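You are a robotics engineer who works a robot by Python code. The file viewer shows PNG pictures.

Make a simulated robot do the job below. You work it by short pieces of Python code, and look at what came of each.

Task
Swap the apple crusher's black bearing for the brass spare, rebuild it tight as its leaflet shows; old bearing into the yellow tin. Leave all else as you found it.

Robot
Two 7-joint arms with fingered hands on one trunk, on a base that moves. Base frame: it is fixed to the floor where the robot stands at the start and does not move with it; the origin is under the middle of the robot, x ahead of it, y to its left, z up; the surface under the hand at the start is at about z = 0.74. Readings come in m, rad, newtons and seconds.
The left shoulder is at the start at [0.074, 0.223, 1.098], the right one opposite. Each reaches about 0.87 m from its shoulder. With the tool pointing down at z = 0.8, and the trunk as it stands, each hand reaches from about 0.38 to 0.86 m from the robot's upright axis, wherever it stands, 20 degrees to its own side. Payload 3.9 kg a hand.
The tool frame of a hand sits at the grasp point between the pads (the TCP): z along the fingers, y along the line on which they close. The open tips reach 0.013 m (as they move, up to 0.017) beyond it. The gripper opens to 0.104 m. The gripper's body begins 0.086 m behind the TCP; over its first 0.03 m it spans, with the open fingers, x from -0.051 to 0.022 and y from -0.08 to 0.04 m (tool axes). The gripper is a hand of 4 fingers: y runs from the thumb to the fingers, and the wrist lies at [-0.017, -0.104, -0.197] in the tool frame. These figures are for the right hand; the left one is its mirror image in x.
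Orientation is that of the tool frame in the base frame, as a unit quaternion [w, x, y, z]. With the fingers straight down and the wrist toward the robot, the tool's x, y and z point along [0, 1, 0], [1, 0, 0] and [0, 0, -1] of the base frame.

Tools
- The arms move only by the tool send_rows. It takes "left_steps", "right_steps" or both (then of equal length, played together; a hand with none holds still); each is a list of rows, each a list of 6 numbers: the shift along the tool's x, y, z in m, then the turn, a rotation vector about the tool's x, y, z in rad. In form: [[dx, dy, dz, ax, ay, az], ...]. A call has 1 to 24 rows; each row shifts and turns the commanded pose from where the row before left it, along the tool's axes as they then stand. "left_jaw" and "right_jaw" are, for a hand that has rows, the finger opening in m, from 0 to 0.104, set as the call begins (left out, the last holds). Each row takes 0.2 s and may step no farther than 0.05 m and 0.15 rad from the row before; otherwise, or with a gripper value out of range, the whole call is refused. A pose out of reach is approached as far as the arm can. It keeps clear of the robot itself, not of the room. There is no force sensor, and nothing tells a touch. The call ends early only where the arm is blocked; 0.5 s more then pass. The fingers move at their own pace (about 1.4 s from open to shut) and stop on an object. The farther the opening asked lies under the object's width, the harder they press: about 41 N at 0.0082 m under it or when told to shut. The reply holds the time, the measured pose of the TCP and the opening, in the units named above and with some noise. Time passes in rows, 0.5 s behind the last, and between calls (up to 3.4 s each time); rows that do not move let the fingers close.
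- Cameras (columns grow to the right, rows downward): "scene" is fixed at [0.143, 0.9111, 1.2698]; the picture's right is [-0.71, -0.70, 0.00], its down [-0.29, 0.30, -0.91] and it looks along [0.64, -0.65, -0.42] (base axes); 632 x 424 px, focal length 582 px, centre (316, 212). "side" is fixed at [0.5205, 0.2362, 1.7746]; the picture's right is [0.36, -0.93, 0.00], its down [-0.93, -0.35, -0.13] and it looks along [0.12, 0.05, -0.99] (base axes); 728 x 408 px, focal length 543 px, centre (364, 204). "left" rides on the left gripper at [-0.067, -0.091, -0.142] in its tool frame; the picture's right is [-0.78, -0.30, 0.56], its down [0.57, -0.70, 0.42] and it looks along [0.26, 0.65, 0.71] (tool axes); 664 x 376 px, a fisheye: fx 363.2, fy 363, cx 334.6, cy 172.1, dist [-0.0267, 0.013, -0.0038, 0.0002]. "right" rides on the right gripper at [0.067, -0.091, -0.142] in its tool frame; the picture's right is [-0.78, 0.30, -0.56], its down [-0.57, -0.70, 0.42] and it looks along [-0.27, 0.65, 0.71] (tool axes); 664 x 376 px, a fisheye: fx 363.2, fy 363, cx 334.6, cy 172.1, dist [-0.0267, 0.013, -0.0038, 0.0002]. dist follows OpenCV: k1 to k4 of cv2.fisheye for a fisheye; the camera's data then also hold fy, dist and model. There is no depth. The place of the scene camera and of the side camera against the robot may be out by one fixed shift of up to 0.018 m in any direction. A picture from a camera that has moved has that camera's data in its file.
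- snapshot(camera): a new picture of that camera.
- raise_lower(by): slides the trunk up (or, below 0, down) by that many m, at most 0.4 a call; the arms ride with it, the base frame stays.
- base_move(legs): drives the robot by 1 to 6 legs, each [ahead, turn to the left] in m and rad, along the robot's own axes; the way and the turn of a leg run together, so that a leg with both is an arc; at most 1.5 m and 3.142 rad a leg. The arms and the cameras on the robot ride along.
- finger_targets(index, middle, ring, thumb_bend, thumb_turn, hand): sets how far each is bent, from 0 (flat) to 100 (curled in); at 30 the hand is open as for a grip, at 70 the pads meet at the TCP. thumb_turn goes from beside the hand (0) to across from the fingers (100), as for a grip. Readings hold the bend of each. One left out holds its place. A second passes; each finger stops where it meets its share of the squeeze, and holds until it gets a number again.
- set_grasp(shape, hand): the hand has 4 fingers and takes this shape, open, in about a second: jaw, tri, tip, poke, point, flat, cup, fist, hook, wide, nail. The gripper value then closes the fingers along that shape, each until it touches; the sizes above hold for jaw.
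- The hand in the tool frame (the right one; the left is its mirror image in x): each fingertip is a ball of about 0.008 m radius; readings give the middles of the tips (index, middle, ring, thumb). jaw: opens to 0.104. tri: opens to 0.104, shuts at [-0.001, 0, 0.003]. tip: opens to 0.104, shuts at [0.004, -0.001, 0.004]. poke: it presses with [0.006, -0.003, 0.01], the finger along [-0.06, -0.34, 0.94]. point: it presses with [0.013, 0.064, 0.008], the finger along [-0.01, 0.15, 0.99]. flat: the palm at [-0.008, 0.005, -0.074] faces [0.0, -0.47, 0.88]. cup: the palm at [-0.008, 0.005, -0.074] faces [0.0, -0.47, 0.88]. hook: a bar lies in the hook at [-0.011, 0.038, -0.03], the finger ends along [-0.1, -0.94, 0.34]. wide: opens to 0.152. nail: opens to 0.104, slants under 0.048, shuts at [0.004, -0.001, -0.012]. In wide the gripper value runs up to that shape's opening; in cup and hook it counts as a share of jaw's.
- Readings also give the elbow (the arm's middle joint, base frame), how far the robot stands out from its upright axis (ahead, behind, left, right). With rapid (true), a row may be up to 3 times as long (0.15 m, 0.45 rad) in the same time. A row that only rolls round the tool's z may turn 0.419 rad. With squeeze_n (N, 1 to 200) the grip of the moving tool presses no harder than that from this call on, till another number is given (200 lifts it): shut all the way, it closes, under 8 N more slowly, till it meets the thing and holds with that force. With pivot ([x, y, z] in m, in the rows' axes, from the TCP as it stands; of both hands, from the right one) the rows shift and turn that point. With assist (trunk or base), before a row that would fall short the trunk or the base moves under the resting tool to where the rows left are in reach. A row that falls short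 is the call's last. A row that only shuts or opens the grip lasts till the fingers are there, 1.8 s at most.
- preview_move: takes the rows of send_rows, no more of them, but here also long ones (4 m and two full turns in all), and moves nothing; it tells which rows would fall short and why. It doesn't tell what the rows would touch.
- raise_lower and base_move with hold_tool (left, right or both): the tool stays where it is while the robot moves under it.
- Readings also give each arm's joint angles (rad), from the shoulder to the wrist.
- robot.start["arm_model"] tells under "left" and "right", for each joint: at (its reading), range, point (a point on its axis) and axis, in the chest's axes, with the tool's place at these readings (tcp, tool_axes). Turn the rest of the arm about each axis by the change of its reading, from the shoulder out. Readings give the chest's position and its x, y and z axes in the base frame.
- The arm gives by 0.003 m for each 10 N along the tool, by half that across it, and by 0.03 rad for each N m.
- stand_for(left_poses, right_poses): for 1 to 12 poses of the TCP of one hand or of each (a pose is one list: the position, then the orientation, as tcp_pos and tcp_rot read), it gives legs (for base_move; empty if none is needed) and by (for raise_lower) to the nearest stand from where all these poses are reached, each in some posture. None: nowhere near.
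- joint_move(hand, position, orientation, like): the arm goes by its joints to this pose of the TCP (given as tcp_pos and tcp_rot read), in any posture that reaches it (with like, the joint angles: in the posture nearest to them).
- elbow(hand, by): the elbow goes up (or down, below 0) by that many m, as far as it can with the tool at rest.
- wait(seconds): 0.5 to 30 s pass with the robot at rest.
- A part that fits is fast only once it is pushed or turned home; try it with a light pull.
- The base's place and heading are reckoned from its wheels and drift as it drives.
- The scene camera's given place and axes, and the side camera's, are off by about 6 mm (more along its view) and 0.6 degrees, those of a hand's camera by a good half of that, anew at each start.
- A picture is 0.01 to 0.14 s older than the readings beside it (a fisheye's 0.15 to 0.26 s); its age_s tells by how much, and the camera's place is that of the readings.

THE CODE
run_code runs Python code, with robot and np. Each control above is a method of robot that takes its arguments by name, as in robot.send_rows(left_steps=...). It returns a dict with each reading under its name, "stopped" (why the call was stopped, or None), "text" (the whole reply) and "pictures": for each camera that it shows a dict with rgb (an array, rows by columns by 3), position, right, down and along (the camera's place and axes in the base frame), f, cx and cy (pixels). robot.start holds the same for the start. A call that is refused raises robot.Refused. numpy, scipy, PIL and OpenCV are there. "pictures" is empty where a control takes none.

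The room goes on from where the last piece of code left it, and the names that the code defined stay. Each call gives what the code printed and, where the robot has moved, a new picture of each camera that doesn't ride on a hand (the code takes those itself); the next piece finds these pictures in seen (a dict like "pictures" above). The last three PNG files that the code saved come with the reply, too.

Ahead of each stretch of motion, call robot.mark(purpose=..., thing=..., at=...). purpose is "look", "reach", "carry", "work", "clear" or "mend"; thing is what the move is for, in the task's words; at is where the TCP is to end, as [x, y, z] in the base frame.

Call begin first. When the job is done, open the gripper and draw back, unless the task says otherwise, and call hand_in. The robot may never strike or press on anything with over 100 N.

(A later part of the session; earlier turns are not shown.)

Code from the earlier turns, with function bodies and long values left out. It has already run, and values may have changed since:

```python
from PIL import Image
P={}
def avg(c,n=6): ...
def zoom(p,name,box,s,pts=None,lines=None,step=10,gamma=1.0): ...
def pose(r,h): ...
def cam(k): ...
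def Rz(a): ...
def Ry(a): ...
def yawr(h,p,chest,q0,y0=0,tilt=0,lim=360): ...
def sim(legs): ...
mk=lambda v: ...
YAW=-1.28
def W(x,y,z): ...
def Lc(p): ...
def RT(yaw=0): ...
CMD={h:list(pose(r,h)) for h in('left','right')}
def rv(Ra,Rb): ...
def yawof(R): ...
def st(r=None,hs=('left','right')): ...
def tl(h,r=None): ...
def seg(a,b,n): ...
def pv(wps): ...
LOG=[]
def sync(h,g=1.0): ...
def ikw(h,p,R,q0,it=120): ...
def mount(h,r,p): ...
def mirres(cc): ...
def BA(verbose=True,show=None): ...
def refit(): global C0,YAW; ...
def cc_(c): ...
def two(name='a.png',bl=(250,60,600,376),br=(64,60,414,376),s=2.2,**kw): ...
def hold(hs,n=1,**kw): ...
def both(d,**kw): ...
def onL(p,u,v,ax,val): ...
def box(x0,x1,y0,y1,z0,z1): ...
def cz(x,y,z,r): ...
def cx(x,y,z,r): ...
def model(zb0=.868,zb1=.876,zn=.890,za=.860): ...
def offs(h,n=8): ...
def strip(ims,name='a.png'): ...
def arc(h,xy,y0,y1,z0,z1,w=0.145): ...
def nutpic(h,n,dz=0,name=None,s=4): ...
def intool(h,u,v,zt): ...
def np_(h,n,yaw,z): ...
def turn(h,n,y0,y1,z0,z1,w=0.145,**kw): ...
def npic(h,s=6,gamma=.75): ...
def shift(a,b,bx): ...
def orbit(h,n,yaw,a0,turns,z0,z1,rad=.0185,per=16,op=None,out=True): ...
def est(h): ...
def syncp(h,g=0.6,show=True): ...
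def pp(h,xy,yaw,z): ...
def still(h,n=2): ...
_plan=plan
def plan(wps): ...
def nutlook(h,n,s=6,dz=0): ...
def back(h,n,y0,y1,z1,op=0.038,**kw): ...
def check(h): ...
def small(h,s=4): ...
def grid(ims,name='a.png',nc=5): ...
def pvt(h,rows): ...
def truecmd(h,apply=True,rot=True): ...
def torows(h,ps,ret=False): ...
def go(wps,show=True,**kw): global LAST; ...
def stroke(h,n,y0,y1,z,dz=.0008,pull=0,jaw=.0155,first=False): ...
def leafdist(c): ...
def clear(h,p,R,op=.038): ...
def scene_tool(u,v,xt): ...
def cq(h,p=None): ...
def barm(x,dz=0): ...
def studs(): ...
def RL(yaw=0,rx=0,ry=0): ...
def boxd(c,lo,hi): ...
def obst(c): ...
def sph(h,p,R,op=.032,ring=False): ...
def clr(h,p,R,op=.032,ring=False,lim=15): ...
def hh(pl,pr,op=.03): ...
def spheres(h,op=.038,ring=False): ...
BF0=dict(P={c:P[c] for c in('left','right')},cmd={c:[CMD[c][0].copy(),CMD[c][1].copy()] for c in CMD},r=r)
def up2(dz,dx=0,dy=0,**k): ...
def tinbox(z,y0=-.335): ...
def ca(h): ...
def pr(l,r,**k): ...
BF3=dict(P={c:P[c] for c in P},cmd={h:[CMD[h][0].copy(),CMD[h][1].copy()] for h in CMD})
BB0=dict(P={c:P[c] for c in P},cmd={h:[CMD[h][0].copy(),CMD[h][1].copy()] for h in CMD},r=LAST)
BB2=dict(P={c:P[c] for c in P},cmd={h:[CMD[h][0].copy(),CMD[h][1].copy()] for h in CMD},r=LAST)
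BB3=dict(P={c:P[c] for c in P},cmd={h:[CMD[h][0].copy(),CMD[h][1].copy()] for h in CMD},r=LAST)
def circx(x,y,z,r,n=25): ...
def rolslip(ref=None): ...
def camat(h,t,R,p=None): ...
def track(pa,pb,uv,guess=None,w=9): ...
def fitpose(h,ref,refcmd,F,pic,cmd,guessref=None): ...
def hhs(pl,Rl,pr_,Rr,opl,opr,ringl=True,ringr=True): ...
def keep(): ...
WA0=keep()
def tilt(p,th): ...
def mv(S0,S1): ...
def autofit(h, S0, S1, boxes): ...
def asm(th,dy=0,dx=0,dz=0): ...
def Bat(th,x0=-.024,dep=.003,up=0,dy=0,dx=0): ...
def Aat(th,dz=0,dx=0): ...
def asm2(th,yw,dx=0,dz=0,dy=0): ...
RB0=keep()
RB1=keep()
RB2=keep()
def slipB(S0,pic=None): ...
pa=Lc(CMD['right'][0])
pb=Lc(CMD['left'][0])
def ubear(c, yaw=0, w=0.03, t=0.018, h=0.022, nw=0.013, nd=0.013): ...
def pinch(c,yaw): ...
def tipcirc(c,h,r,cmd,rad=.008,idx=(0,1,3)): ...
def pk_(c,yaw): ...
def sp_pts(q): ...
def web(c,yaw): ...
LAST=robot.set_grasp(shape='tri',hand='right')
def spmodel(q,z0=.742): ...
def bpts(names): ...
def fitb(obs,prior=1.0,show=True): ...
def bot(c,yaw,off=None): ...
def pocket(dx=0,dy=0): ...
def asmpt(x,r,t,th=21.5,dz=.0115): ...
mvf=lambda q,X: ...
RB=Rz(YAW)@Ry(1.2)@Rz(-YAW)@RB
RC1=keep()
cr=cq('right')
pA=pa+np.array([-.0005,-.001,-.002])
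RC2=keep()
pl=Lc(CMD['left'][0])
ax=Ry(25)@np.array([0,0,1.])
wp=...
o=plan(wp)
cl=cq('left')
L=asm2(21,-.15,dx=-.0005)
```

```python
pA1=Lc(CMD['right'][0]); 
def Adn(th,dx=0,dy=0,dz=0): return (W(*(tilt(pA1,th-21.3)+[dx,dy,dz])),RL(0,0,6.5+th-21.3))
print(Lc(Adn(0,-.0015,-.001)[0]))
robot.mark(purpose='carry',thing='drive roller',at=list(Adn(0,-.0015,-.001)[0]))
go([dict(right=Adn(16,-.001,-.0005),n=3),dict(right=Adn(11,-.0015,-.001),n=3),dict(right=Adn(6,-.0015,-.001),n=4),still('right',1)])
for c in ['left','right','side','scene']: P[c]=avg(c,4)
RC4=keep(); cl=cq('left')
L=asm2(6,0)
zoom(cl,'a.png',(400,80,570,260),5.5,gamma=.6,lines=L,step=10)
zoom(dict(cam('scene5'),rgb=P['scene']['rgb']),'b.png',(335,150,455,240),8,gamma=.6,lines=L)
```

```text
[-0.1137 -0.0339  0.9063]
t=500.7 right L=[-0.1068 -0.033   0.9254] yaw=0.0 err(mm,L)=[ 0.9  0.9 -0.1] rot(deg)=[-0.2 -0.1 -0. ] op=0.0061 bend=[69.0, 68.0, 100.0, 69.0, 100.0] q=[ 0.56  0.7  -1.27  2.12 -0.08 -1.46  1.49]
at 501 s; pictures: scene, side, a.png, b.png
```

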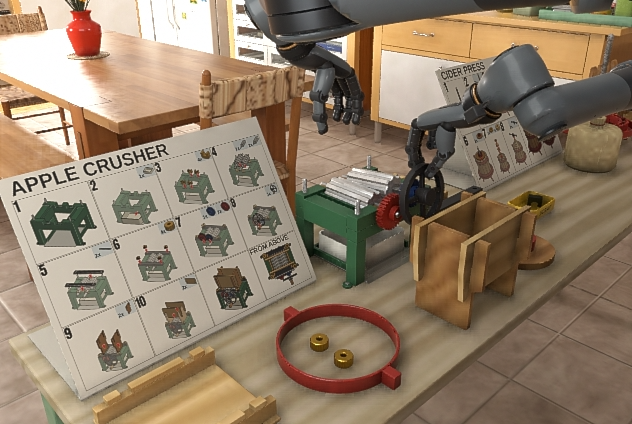

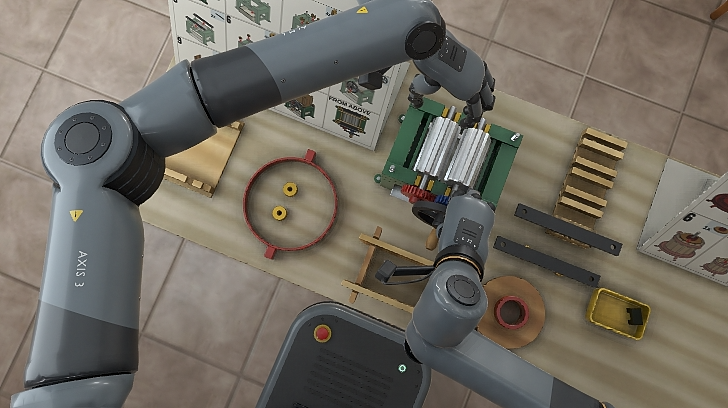

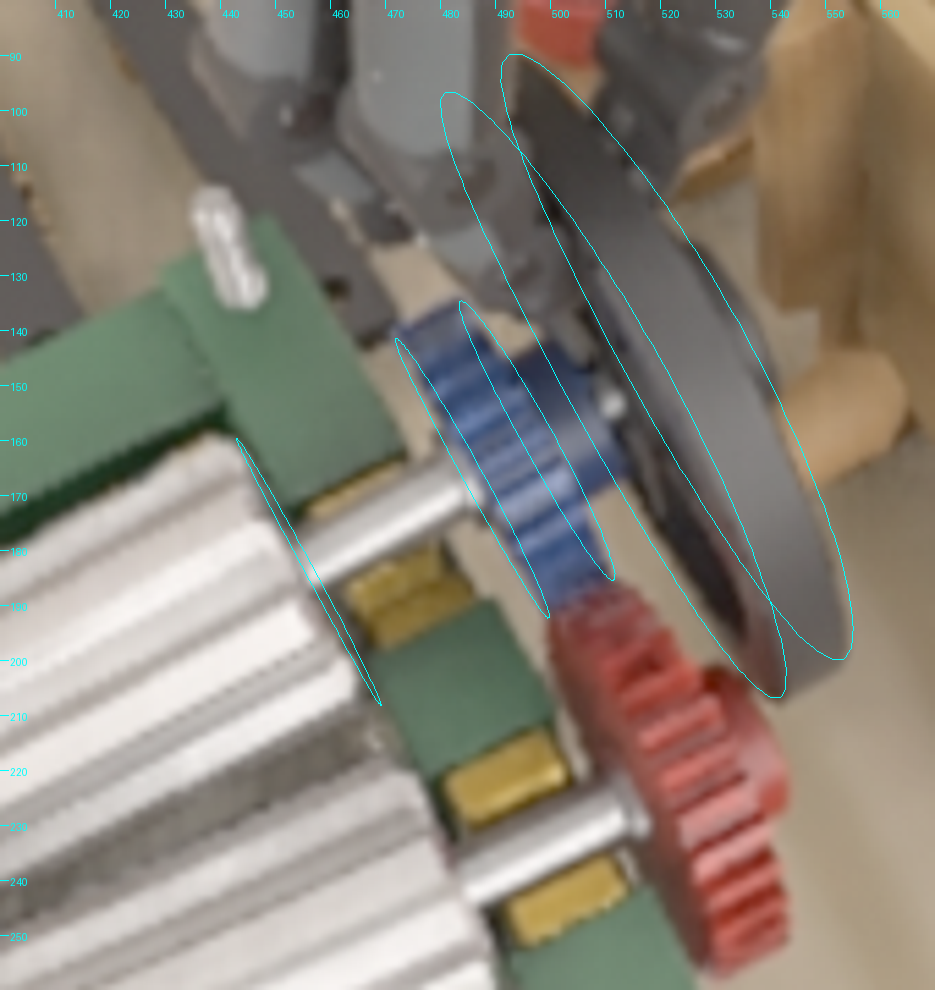

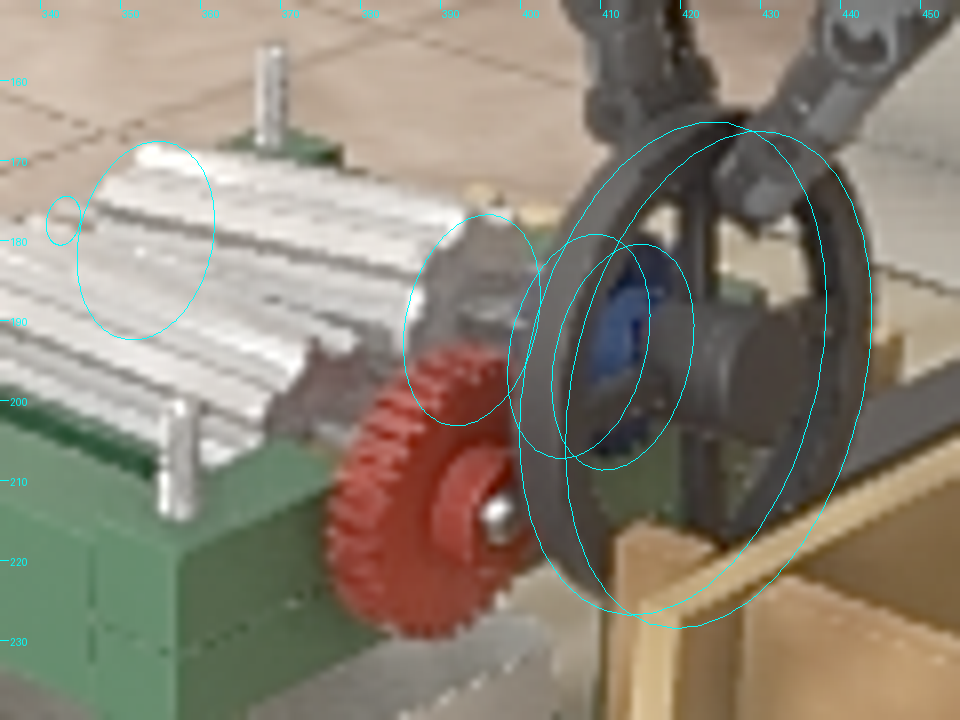

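```python
go([dict(right=Adn(3,-.0012,-.0007),n=3),dict(right=Adn(-.4,-.001,-.0005),n=5),still('right',1)])
for c in ['left','right','side','scene']: P[c]=avg(c,4)
RC5=keep(); cl=cq('left')
zoom(cl,'a.png',(400,80,570,260),5.5,gamma=.6,lines=asm2(0,0),step=10)
strip([zoom(S['P']['scene'],None,(335,150,455,240),6.5,gamma=.6) for S in(WA0,RC5)],'b.png')
```

```text
t=502.5 right L=[-0.1108 -0.0336  0.9054] yaw=0.0 err(mm,L)=[ 2.7 -0.1  0.4] rot(deg)=[-0.3 -0.2 -0.1] op=0.0053 bend=[70.0, 69.0, 100.0, 70.0, 100.0] q=[ 0.53  0.7  -1.36  2.07 -0.28 -1.42  1.59]
at 503 s; pictures: scene, side, a.png, b.png
```

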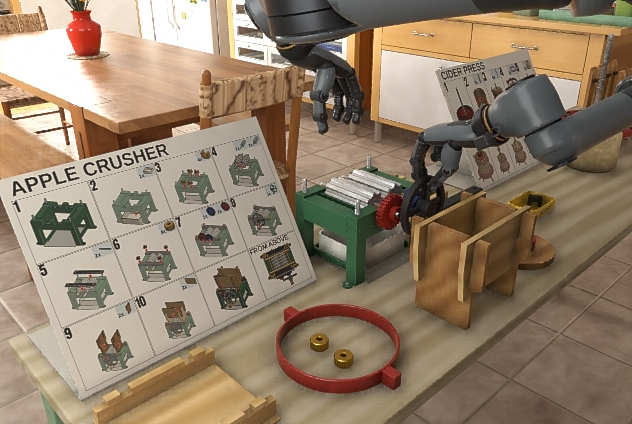

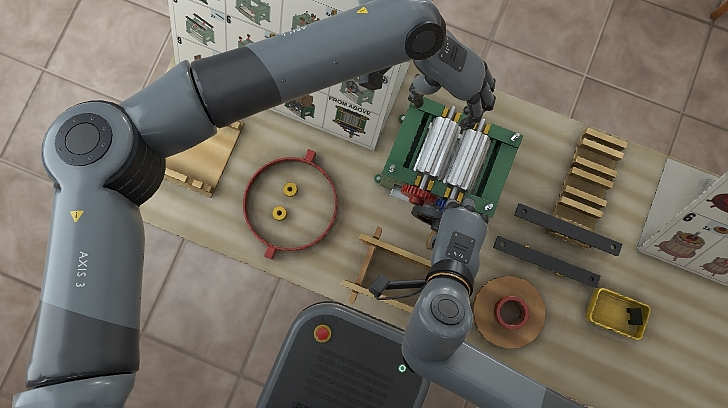

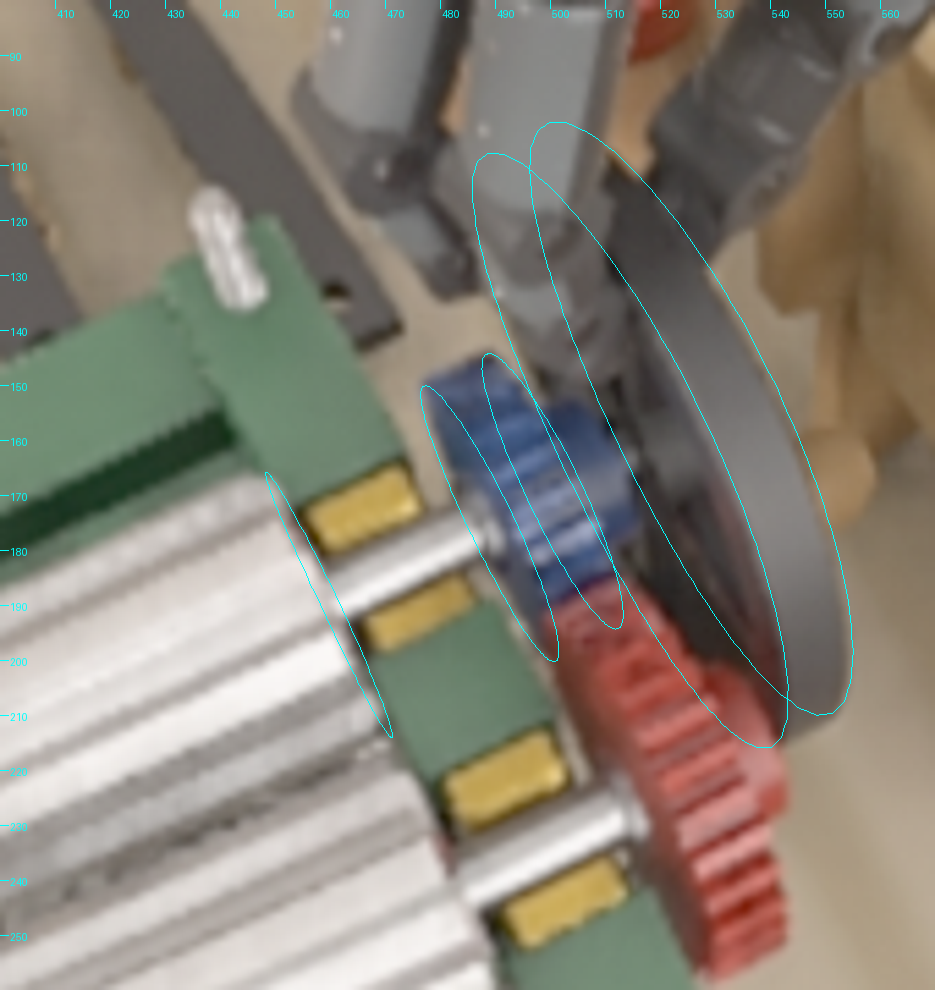

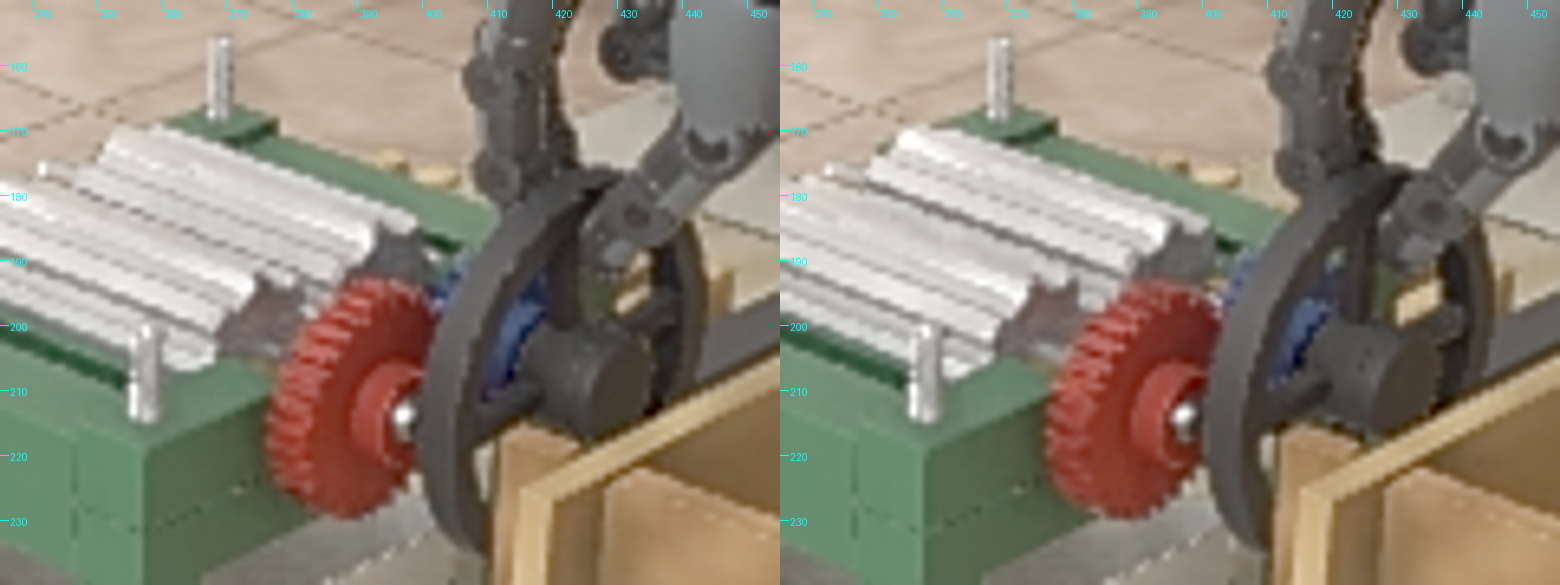

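```python
import inspect
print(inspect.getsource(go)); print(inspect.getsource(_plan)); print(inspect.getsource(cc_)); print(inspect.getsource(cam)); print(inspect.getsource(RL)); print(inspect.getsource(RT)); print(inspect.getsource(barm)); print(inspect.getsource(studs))
st()
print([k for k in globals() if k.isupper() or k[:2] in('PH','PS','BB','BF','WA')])
for c in ['side','scene','left','right']: P[c]=avg(c,3)
zoom(P['side'],'a.png',(250,20,560,260),4,step=20); zoom(P['scene'],'b.png',(150,80,480,400),3,step=20); two('c.png',(0,0,664,376),(0,0,664,376),1.4)
```

```text
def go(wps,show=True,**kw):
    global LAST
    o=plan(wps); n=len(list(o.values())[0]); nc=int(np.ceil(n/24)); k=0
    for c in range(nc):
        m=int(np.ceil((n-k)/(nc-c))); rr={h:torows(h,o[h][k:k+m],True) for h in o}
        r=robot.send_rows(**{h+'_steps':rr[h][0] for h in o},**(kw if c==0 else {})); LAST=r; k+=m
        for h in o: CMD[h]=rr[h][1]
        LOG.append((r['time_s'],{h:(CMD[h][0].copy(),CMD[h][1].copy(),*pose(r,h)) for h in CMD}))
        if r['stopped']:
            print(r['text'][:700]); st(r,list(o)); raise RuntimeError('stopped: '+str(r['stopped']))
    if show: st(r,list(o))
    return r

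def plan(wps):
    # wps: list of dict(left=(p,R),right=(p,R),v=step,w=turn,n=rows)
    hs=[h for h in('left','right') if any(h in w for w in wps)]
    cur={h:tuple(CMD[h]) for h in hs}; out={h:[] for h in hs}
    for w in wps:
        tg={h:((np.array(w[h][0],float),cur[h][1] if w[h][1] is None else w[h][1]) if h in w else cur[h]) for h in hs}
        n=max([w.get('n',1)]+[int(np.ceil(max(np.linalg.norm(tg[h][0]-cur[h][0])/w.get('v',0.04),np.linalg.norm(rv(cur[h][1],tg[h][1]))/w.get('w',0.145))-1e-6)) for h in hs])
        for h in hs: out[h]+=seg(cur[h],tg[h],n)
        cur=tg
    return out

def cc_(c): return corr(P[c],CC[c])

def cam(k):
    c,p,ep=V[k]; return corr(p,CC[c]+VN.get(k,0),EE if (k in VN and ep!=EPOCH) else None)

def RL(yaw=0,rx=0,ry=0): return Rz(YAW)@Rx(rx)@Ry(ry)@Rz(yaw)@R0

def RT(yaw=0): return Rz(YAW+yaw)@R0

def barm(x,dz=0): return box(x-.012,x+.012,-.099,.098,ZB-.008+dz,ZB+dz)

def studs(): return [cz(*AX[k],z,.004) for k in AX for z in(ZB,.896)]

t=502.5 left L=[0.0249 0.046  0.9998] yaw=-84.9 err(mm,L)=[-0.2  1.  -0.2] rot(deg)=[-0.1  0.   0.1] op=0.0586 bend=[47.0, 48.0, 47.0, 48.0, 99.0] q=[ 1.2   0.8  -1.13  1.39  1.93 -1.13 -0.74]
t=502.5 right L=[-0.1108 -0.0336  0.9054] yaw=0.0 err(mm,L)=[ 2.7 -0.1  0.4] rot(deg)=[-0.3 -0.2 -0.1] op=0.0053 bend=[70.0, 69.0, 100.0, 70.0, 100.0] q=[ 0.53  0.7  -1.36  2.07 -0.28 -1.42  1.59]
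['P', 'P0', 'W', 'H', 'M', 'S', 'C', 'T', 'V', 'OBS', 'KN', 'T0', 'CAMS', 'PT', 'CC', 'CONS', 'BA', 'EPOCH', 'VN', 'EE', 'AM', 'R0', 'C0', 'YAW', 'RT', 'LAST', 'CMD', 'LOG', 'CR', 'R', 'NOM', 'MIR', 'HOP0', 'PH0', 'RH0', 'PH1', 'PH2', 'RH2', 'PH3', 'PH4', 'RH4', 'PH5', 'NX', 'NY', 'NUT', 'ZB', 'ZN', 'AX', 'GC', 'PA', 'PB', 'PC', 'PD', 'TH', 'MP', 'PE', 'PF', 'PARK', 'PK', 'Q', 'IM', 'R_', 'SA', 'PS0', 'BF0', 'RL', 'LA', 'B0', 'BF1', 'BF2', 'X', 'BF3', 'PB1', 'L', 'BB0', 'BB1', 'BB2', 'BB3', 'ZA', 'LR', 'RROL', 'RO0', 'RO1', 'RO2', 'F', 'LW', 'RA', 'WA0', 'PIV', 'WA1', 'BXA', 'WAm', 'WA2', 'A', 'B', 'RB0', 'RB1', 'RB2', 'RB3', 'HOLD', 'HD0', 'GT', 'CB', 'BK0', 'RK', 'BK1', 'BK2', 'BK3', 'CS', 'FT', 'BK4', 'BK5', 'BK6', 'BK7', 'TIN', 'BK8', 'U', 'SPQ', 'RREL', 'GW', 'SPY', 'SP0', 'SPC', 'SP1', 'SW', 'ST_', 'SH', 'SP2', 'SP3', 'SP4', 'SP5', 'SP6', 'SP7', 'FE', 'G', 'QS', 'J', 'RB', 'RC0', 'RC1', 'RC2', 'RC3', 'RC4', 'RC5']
at 503 s; pictures: a.png, b.png, c.png
```

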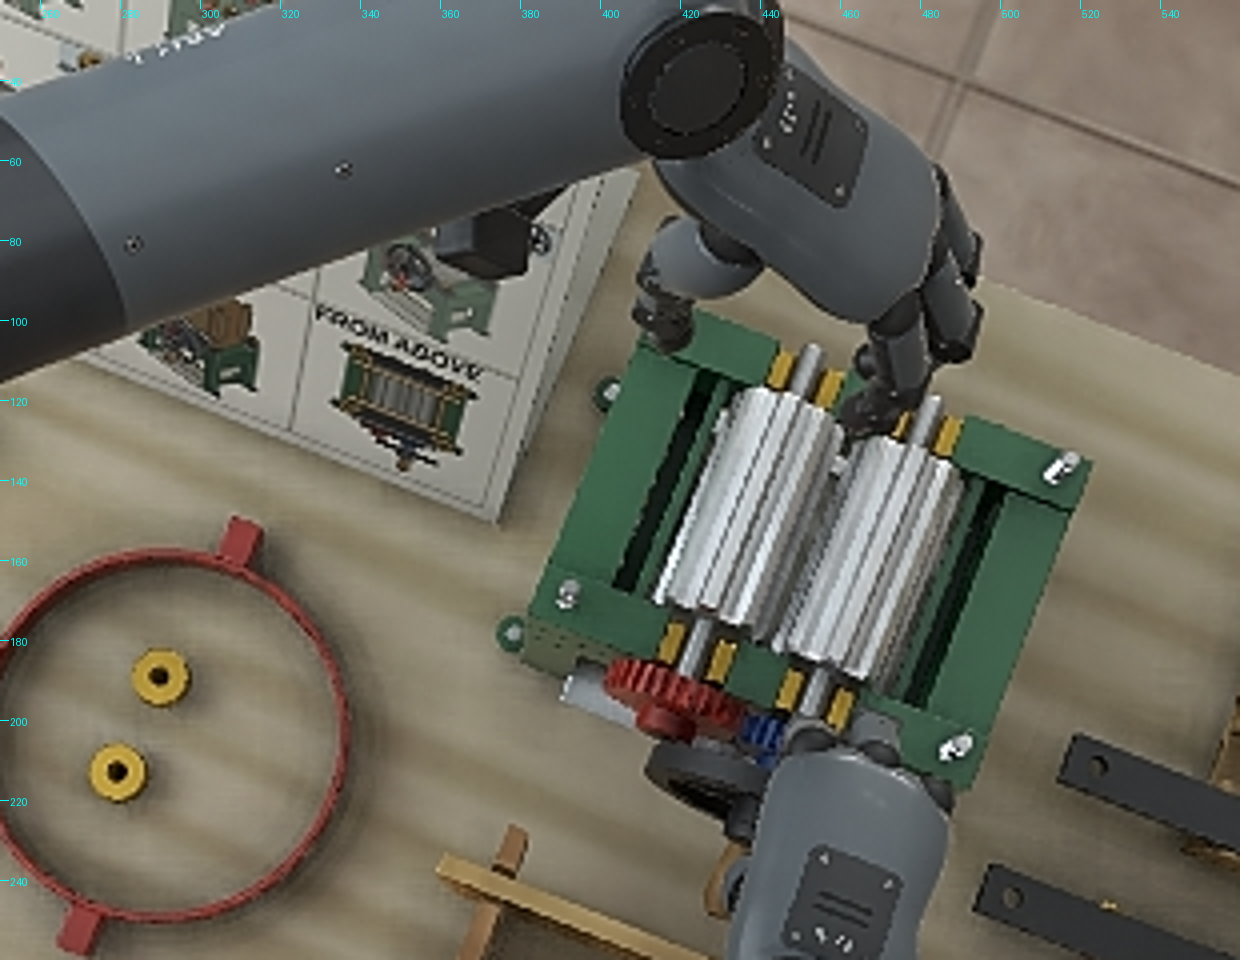

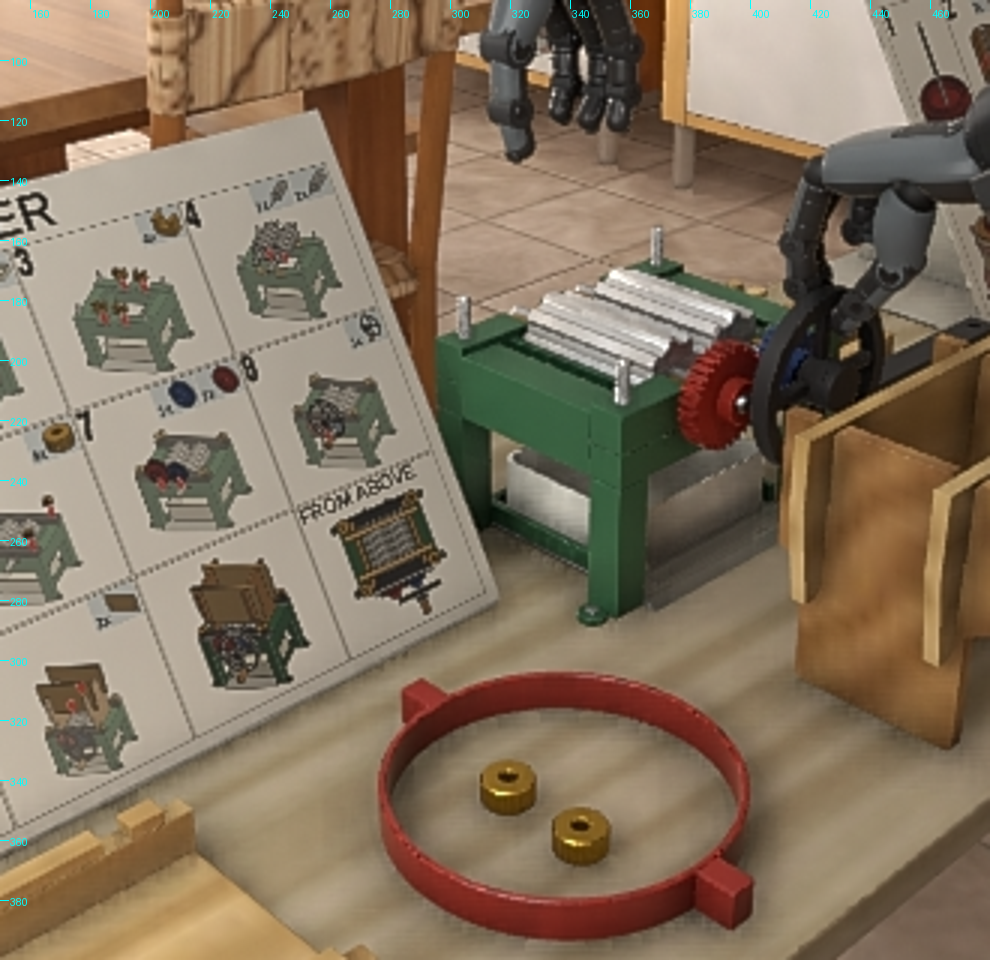

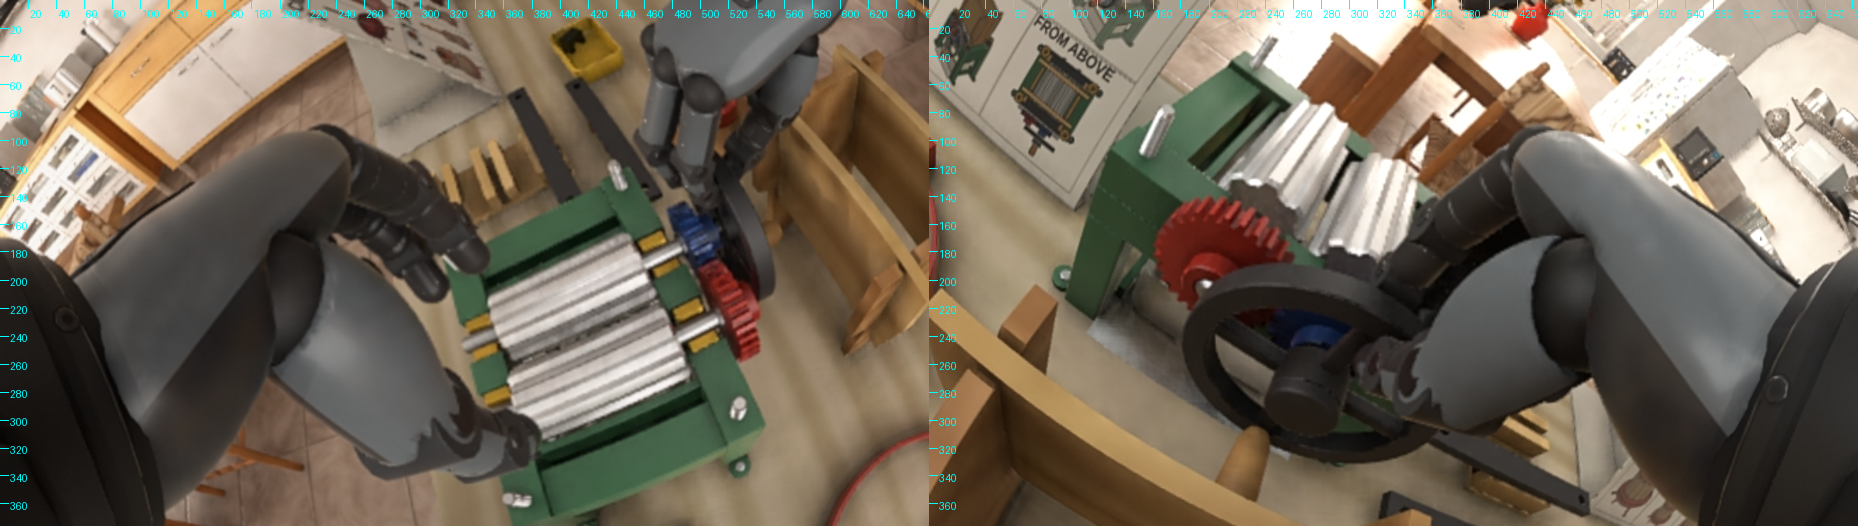

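```python
robot.mark(purpose='work',thing='handwheel (press home)',at=W(-.1085,-.0335,.905).tolist())
go([dict(right=(W(-.1085,-.0335,.905),None),n=2),still('right',1)])
for c in ['side','scene','left','right']: P[c]=avg(c,4)
RD0=keep()
a=[zoom(k['P']['side'],None,(395,160,495,250),6,step=10) for k in (BB3,RD0)]
b=[zoom(k['P']['scene'],None,(360,160,460,250),6,step=10) for k in (BB3,RD0)]
im=Image.new('RGB',(1200,1080)); 
for i in range(2): im.paste(a[i],(600*i,0)); im.paste(b[i],(600*i,540))
im.save('a.png')
```

```text
t=503.3 right L=[-0.1092 -0.0338  0.9062] yaw=0.0 err(mm,L)=[-0.7 -0.3  1.2] rot(deg)=[-0.3  0.  -0.1] op=0.0057 bend=[70.0, 69.0, 100.0, 69.0, 100.0] q=[ 0.53  0.7  -1.36  2.06 -0.27 -1.41  1.58]
at 503 s; pictures: scene, side, a.png
```

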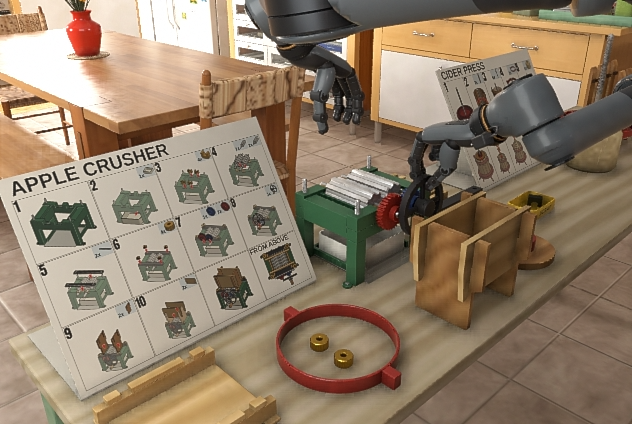

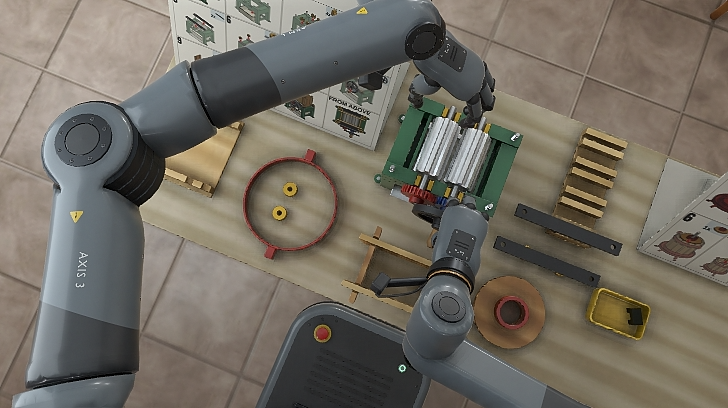

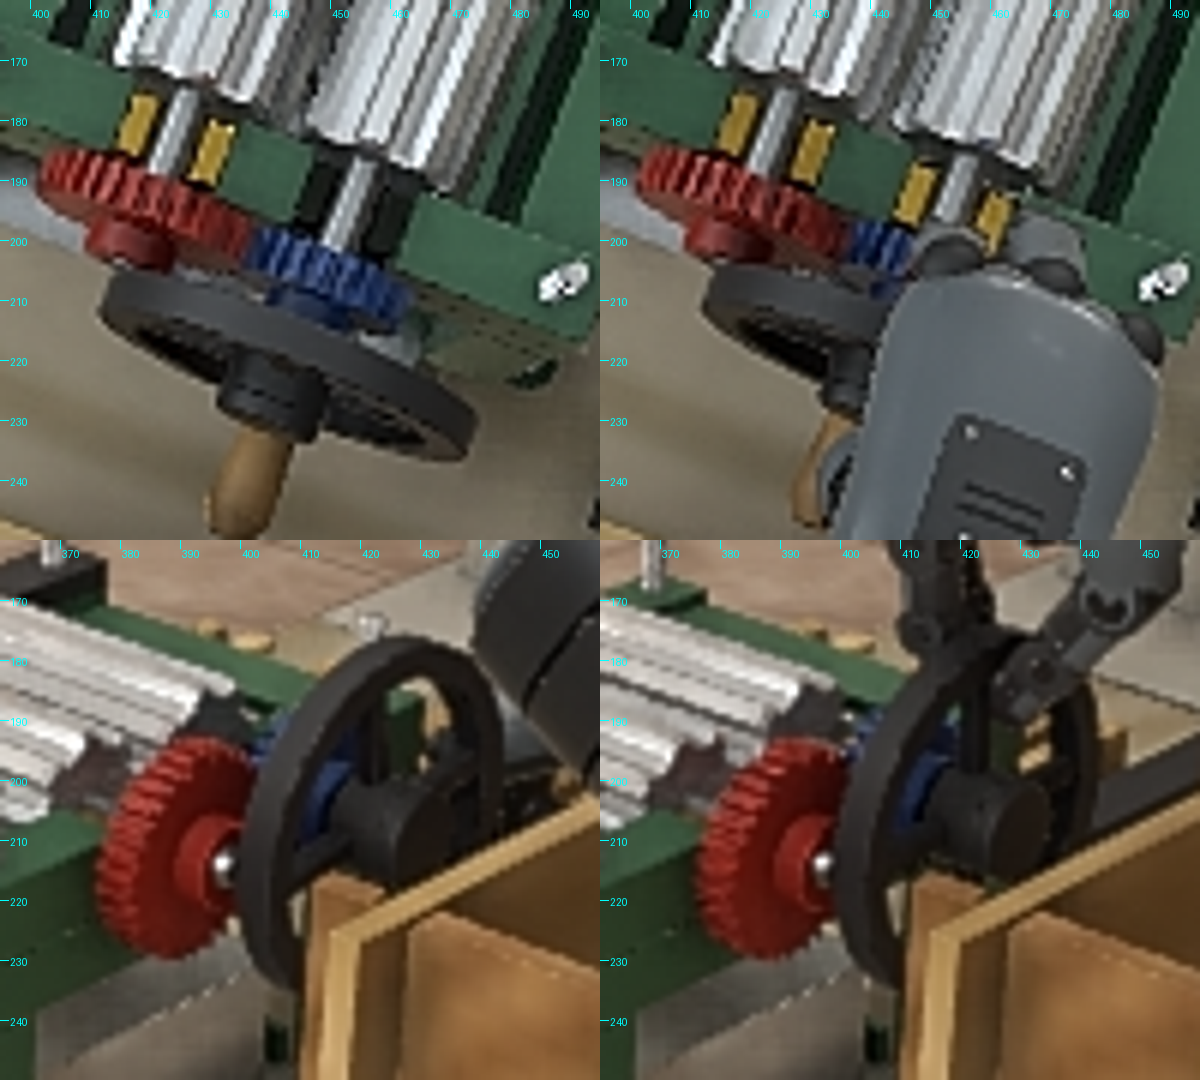

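```python
robot.mark(purpose='clear',thing='handwheel',at=W(-.121,-.0335,.96).tolist())
go([dict(right=(W(-.111,-.0335,.905),None),n=2),still('right',1),dict(right=(W(-.117,-.0335,.935),None),v=.016),dict(right=(W(-.115,-.045,.965),RL(0,0,-10)),v=.03),still('right',1)],right_jaw=.034,squeeze_n=200)
for c in ['side','scene','left','right']: P[c]=avg(c,4)
RD1=keep()
a=[zoom(k['P']['side'],None,(395,100,495,190),6,step=10) for k in (BB3,RD1)]
b=[zoom(k['P']['scene'],None,(360,160,460,250),6,step=10) for k in (BB3,RD1)]
im=Image.new('RGB',(1200,1080)); 
for i in range(2): im.paste(a[i],(600*i,0)); im.paste(b[i],(600*i,540))
im.save('a.png')
for nm,k in [('BB0',BB0),('BB2',BB2),('BB3',BB3),('BF0',BF0),('BF3',BF3)]:
    print(nm,k['r']['time_s'])
    for h in('left','right'): print('  ',h,Lc(k['cmd'][h][0]),Lc(pose(k['r'],h)[0]),np.round(k['r'][h+'_joint angles'],2),k['r'][h+'_opening'],np.degrees(rv(RT(0),k['cmd'][h][1])).round(1))
print(LAST['text'])
```

```text
t=505.8 right L=[-0.115  -0.0451  0.9645] yaw=-0.1 err(mm,L)=[-0.  -0.  -0.5] rot(deg)=[ 0.2 -0.1 -0.1] op=0.0338 bend=[57.0, 57.0, 95.0, 57.0, 100.0] q=[ 0.57  0.74 -1.22  2.25 -0.05 -1.54  1.46]
BB0 379.2
   left [0.0652 0.069  0.8815] [0.066  0.0693 0.8811] [ 0.62  0.53 -0.89  1.52  0.31 -1.08  1.06] 0.0188 [ 0. -5. -0.]
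   right [ 0.0652 -0.075   0.8815] [ 0.0654 -0.0747  0.8821] [ 0.98  0.71 -1.4   1.54  0.5  -0.9   1.44] 0.0169 [-0.  6.  0.]
BB2 381.8
   left [0.0652 0.069  0.9075] [0.0657 0.0691 0.9062] [ 0.63  0.55 -0.87  1.57  0.34 -1.14  1.04] 0.0184 [ 0. -5. -0.]
   right [ 0.0652 -0.075   0.9075] [ 0.0659 -0.075   0.9072] [ 1.01  0.75 -1.39  1.6   0.55 -0.93  1.43] 0.0178 [-0.  6.  0.]
BB3 386.9
   left [-0.0263 -0.1829  0.7794] [-0.0257 -0.1824  0.7802] [ 0.9  -0.04 -1.51  0.92  0.24 -0.99  1.69] 0.0174 [ 0. -5. -0.]
   right [-0.0263 -0.327   0.7795] [-0.0249 -0.327   0.7816] [ 0.53  1.16 -1.31  1.57  0.26 -0.38  1.42] 0.0179 [-0.  6.  0.]
BF0 358.1
   left [-0.0622  0.078   0.8815] [-0.0618  0.078   0.8819] [ 0.29  0.65 -0.87  1.99  0.1  -1.24  1.14] 0.0157 [ 0. -5. -0.]
   right [-0.0625 -0.075   0.8815] [-0.0629 -0.0754  0.8809] [ 0.83  0.92 -1.44  2.01  0.26 -1.09  1.66] 0.0168 [-0.  6.  0.]
Traceback (most recent call last):
  File "code164", line 11, in <module>
    print(nm,k['r']['time_s'])
             ~^^^^^
KeyError: 'r'
at 506 s; pictures: scene, side, a.png
```

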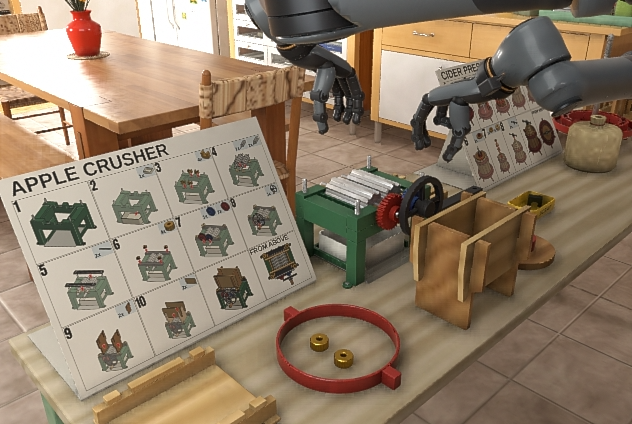

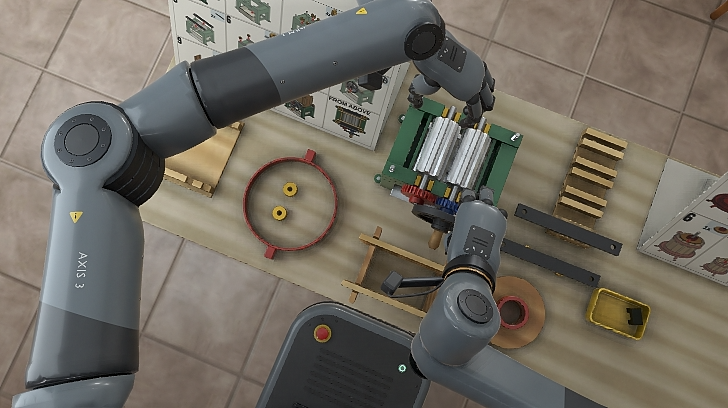

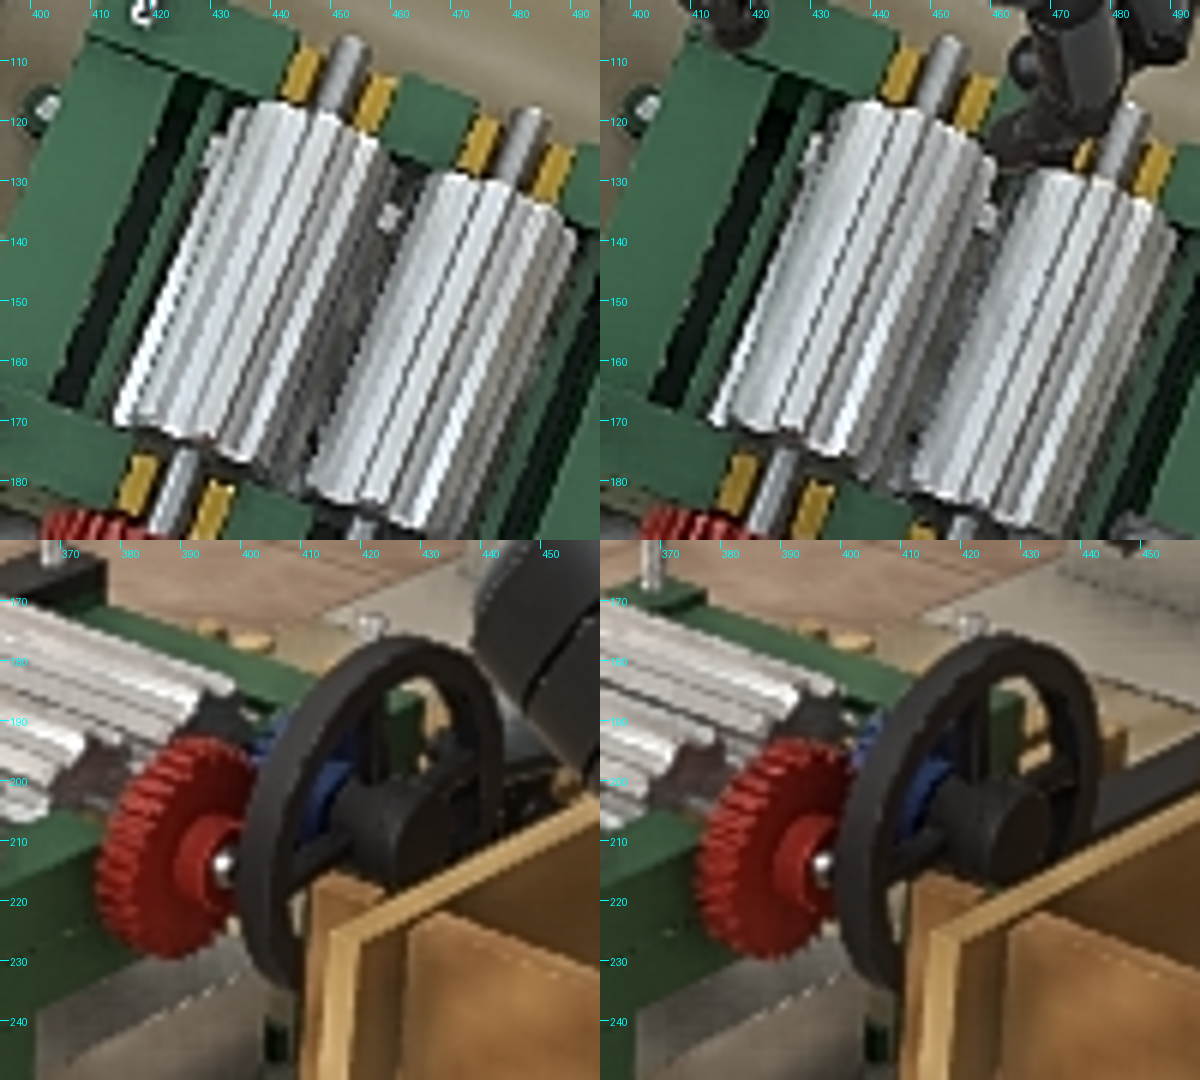

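```python
print(BF3.keys(), BB3.keys())
for c,bxs in dict(side={'backshaft':(478,118,488,132),'wheelL':(408,200,430,222),'hub':(430,215,448,234),'blue':(436,196,452,212),'red':(400,182,432,205),'frameFL':(380,160,405,182)},scene={'hub':(412,196,436,218),'wheeltop':(412,174,446,192),'wheelL':(398,200,412,232),'red':(374,192,400,232),'leg':(340,215,370,290)}).items():
    for k,b in bxs.items():
        try: print(c,k,shift(BB3['P'][c],P[c],b))
        except Exception as e: print(c,k,'fail')
for k,b in {'wheeltop':(412,174,446,192),'hub':(412,196,436,218)}.items(): pass
zoom(dict(cam('side5'),rgb=P['side']['rgb']),'a.png',(480,180,660,320),6,step=10,lines=[box(-.0263-.012,-.0263+.012,-.099-.252,.098-.252,.772,.780)])
# reference with bars at rest
for nm in ['RB0','RB1','WA0','RC0']:
    k=globals()[nm]; print(nm, k['r']['time_s'] if 'r' in k else None, list(k['P'].keys()) if 'P' in k else list(k.keys()))
for b in [(510,200,540,225),(595,232,628,260),(490,232,520,258),(575,265,605,292)]:
    print(b,shift(WA0['P']['side'],P['side'],b))
```

```text
dict_keys(['P', 'cmd']) dict_keys(['P', 'cmd', 'r'])
side backshaft (array([ 0.09, -0.56]), 0.901)
side wheelL (array([ 0.24, -0.5 ]), 0.992)
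side hub (array([ 0.07, -0.76]), 0.978)
side blue (array([0.27, 0.42]), 0.807)
side red (array([ 0.1 , -0.31]), 0.954)
side frameFL (array([-0.06,  0.17]), 0.968)
scene hub (array([0.04, 0.4 ]), 0.918)
scene wheeltop (array([-0.56, -0.52]), 0.784)
scene wheelL (array([-0.38, -0.23]), 0.945)
scene red (array([-0.32, -0.09]), 0.952)
scene leg (array([0.01, 0.04]), 0.998)
Traceback (most recent call last):
  File "code165", line 7, in <module>
    zoom(dict(cam('side5'),rgb=P['side']['rgb']),'a.png',(480,180,660,320),6,step=10,lines=[box(-.0263-.012,-.0263+.012,-.099-.252,.098-.252,.772,.780)])
    ~~~~^^^^^^^^^^^^^^^^^^^^^^^^^^^^^^^^^^^^^^^^^^^^^^^^^^^^^^^^^^^^^^^^^^^^^^^^^^^^^^^^^^^^^^^^^^^^^^^^^^^^^^^^^^^^^^^^^^^^^^^^^^^^^^^^^^^^^^^^^^^^^^^^^
  File "code5", line 51, in zoom
    L=np.asarray(L,float); Q=np.concatenate([np.linspace(L[i],L[i+1],6) for i in range(len(L)-1)])
ValueError: setting an array element with a sequence. The requested array has an inhomogeneous shape after 1 dimensions. The detected shape was (6,) + inhomogeneous part.
at 506 s; pictures: none, as the robot has not moved
```

```python
for nm in ['RB0','RB1','WA0','RC0','RO0']:
    k=globals()[nm]; print(nm, k['r']['time_s'] if 'r' in k else None, list(k['P'].keys()) if 'P' in k else list(k.keys()))
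for nm in ['RO0','WA0']:
  for b in [(510,200,540,225),(595,232,628,260),(490,232,520,258),(575,265,605,292)]:
    try: print(nm,b,shift(globals()[nm]['P']['side'],P['side'],b))
    except Exception as e: print(nm,b,'fail')
S5=dict(cam('side5'),rgb=P['side']['rgb'])
zoom(S5,'a.png',(480,180,660,320),6,step=10,lines=box(-.0263-.012,-.0263+.012,-.099-.252,.098-.252,.772,.780))
ims=[]
for k in (BB0,BB3):
    for h in('left','right'): ims.append(Image.fromarray(k['P'][h]['rgb']))
im=Image.new('RGB',(1328,752))
for i,x in enumerate(ims): im.paste(x,(664*(i%2),376*(i//2)))
im.save('b.png')
for t,d in LOG:
    if 372<t<400: print(t,{h:(Lc(d[h][0]).round(4).tolist(),round(yawof(d[h][1]))) for h in d})
```

```text
RB0 417.2 ['scene', 'side', 'left', 'right']
RB1 417.5 ['scene', 'side', 'left', 'right']
WA0 406.5 ['scene', 'side', 'left', 'right']
RC0 488.2 ['scene', 'side', 'left', 'right']
RO0 395.2 ['scene', 'side', 'left', 'right']
RO0 (510, 200, 540, 225) (array([-0.22, -0.15]), 0.984)
RO0 (595, 232, 628, 260) (array([-6.42, -3.05]), 0.37)
RO0 (490, 232, 520, 258) (array([6.73, 2.88]), 0.812)
RO0 (575, 265, 605, 292) (array([0.53, 0.4 ]), 0.852)
WA0 (510, 200, 540, 225) (array([-0.01, -0.04]), 0.998)
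WA0 (595, 232, 628, 260) (array([ 0.02, -0.01]), 0.999)
WA0 (490, 232, 520, 258) (array([6.9, 2.8]), 0.947)
WA0 (575, 265, 605, 292) (array([0.76, 0.21]), 0.982)
374.5 {'left': ([-0.03, -0.04, 0.942], 0), 'right': ([-0.03, -0.185, 0.942], 0)}
376.6 {'left': ([0.0652, 0.069, 0.905], 0), 'right': ([0.0652, -0.075, 0.905], 0)}
377.7 {'left': ([0.0652, 0.069, 0.8815], 0), 'right': ([0.0652, -0.075, 0.8815], 0)}
379.2 {'left': ([0.0652, 0.069, 0.8815], 0), 'right': ([0.0652, -0.075, 0.8815], 0)}
380.6 {'left': ([0.0652, 0.069, 0.8895], 0), 'right': ([0.0652, -0.075, 0.8895], 0)}
381.8 {'left': ([0.0652, 0.069, 0.9075], 0), 'right': ([0.0652, -0.075, 0.9075], 0)}
385.5 {'left': ([-0.0265, -0.1829, 0.8034], 0), 'right': ([-0.0265, -0.327, 0.8035], 0)}
386.9 {'left': ([-0.0263, -0.1829, 0.7794], 0), 'right': ([-0.0263, -0.327, 0.7795], 0)}
388.4 {'left': ([-0.0263, -0.1829, 0.7794], 0), 'right': ([-0.0263, -0.327, 0.7795], 0)}
389.3 {'left': ([-0.0263, -0.183, 0.8064], 0), 'right': ([-0.0263, -0.327, 0.8064], 0)}
391.6 {'left': ([0.001, -0.0274, 0.925], 0), 'right': ([-0.03, -0.225, 0.94], 0)}
393.8 {'left': ([0.0012, -0.0274, 0.885], 0), 'right': ([-0.03, -0.225, 0.94], 0)}
394.3 {'left': ([0.0012, -0.0274, 0.8825], 0), 'right': ([-0.03, -0.225, 0.94], 0)}
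395.2 {'left': ([0.0012, -0.0274, 0.8825], 0), 'right': ([-0.03, -0.225, 0.94], 0)}
396.4 {'left': ([0.0012, -0.0274, 0.8885], 0), 'right': ([-0.03, -0.225, 0.94], 0)}
398.1 {'left': ([0.0008, -0.0274, 0.9005], 0), 'right': ([-0.03, -0.225, 0.94], 0)}
at 506 s; pictures: a.png, b.png
```

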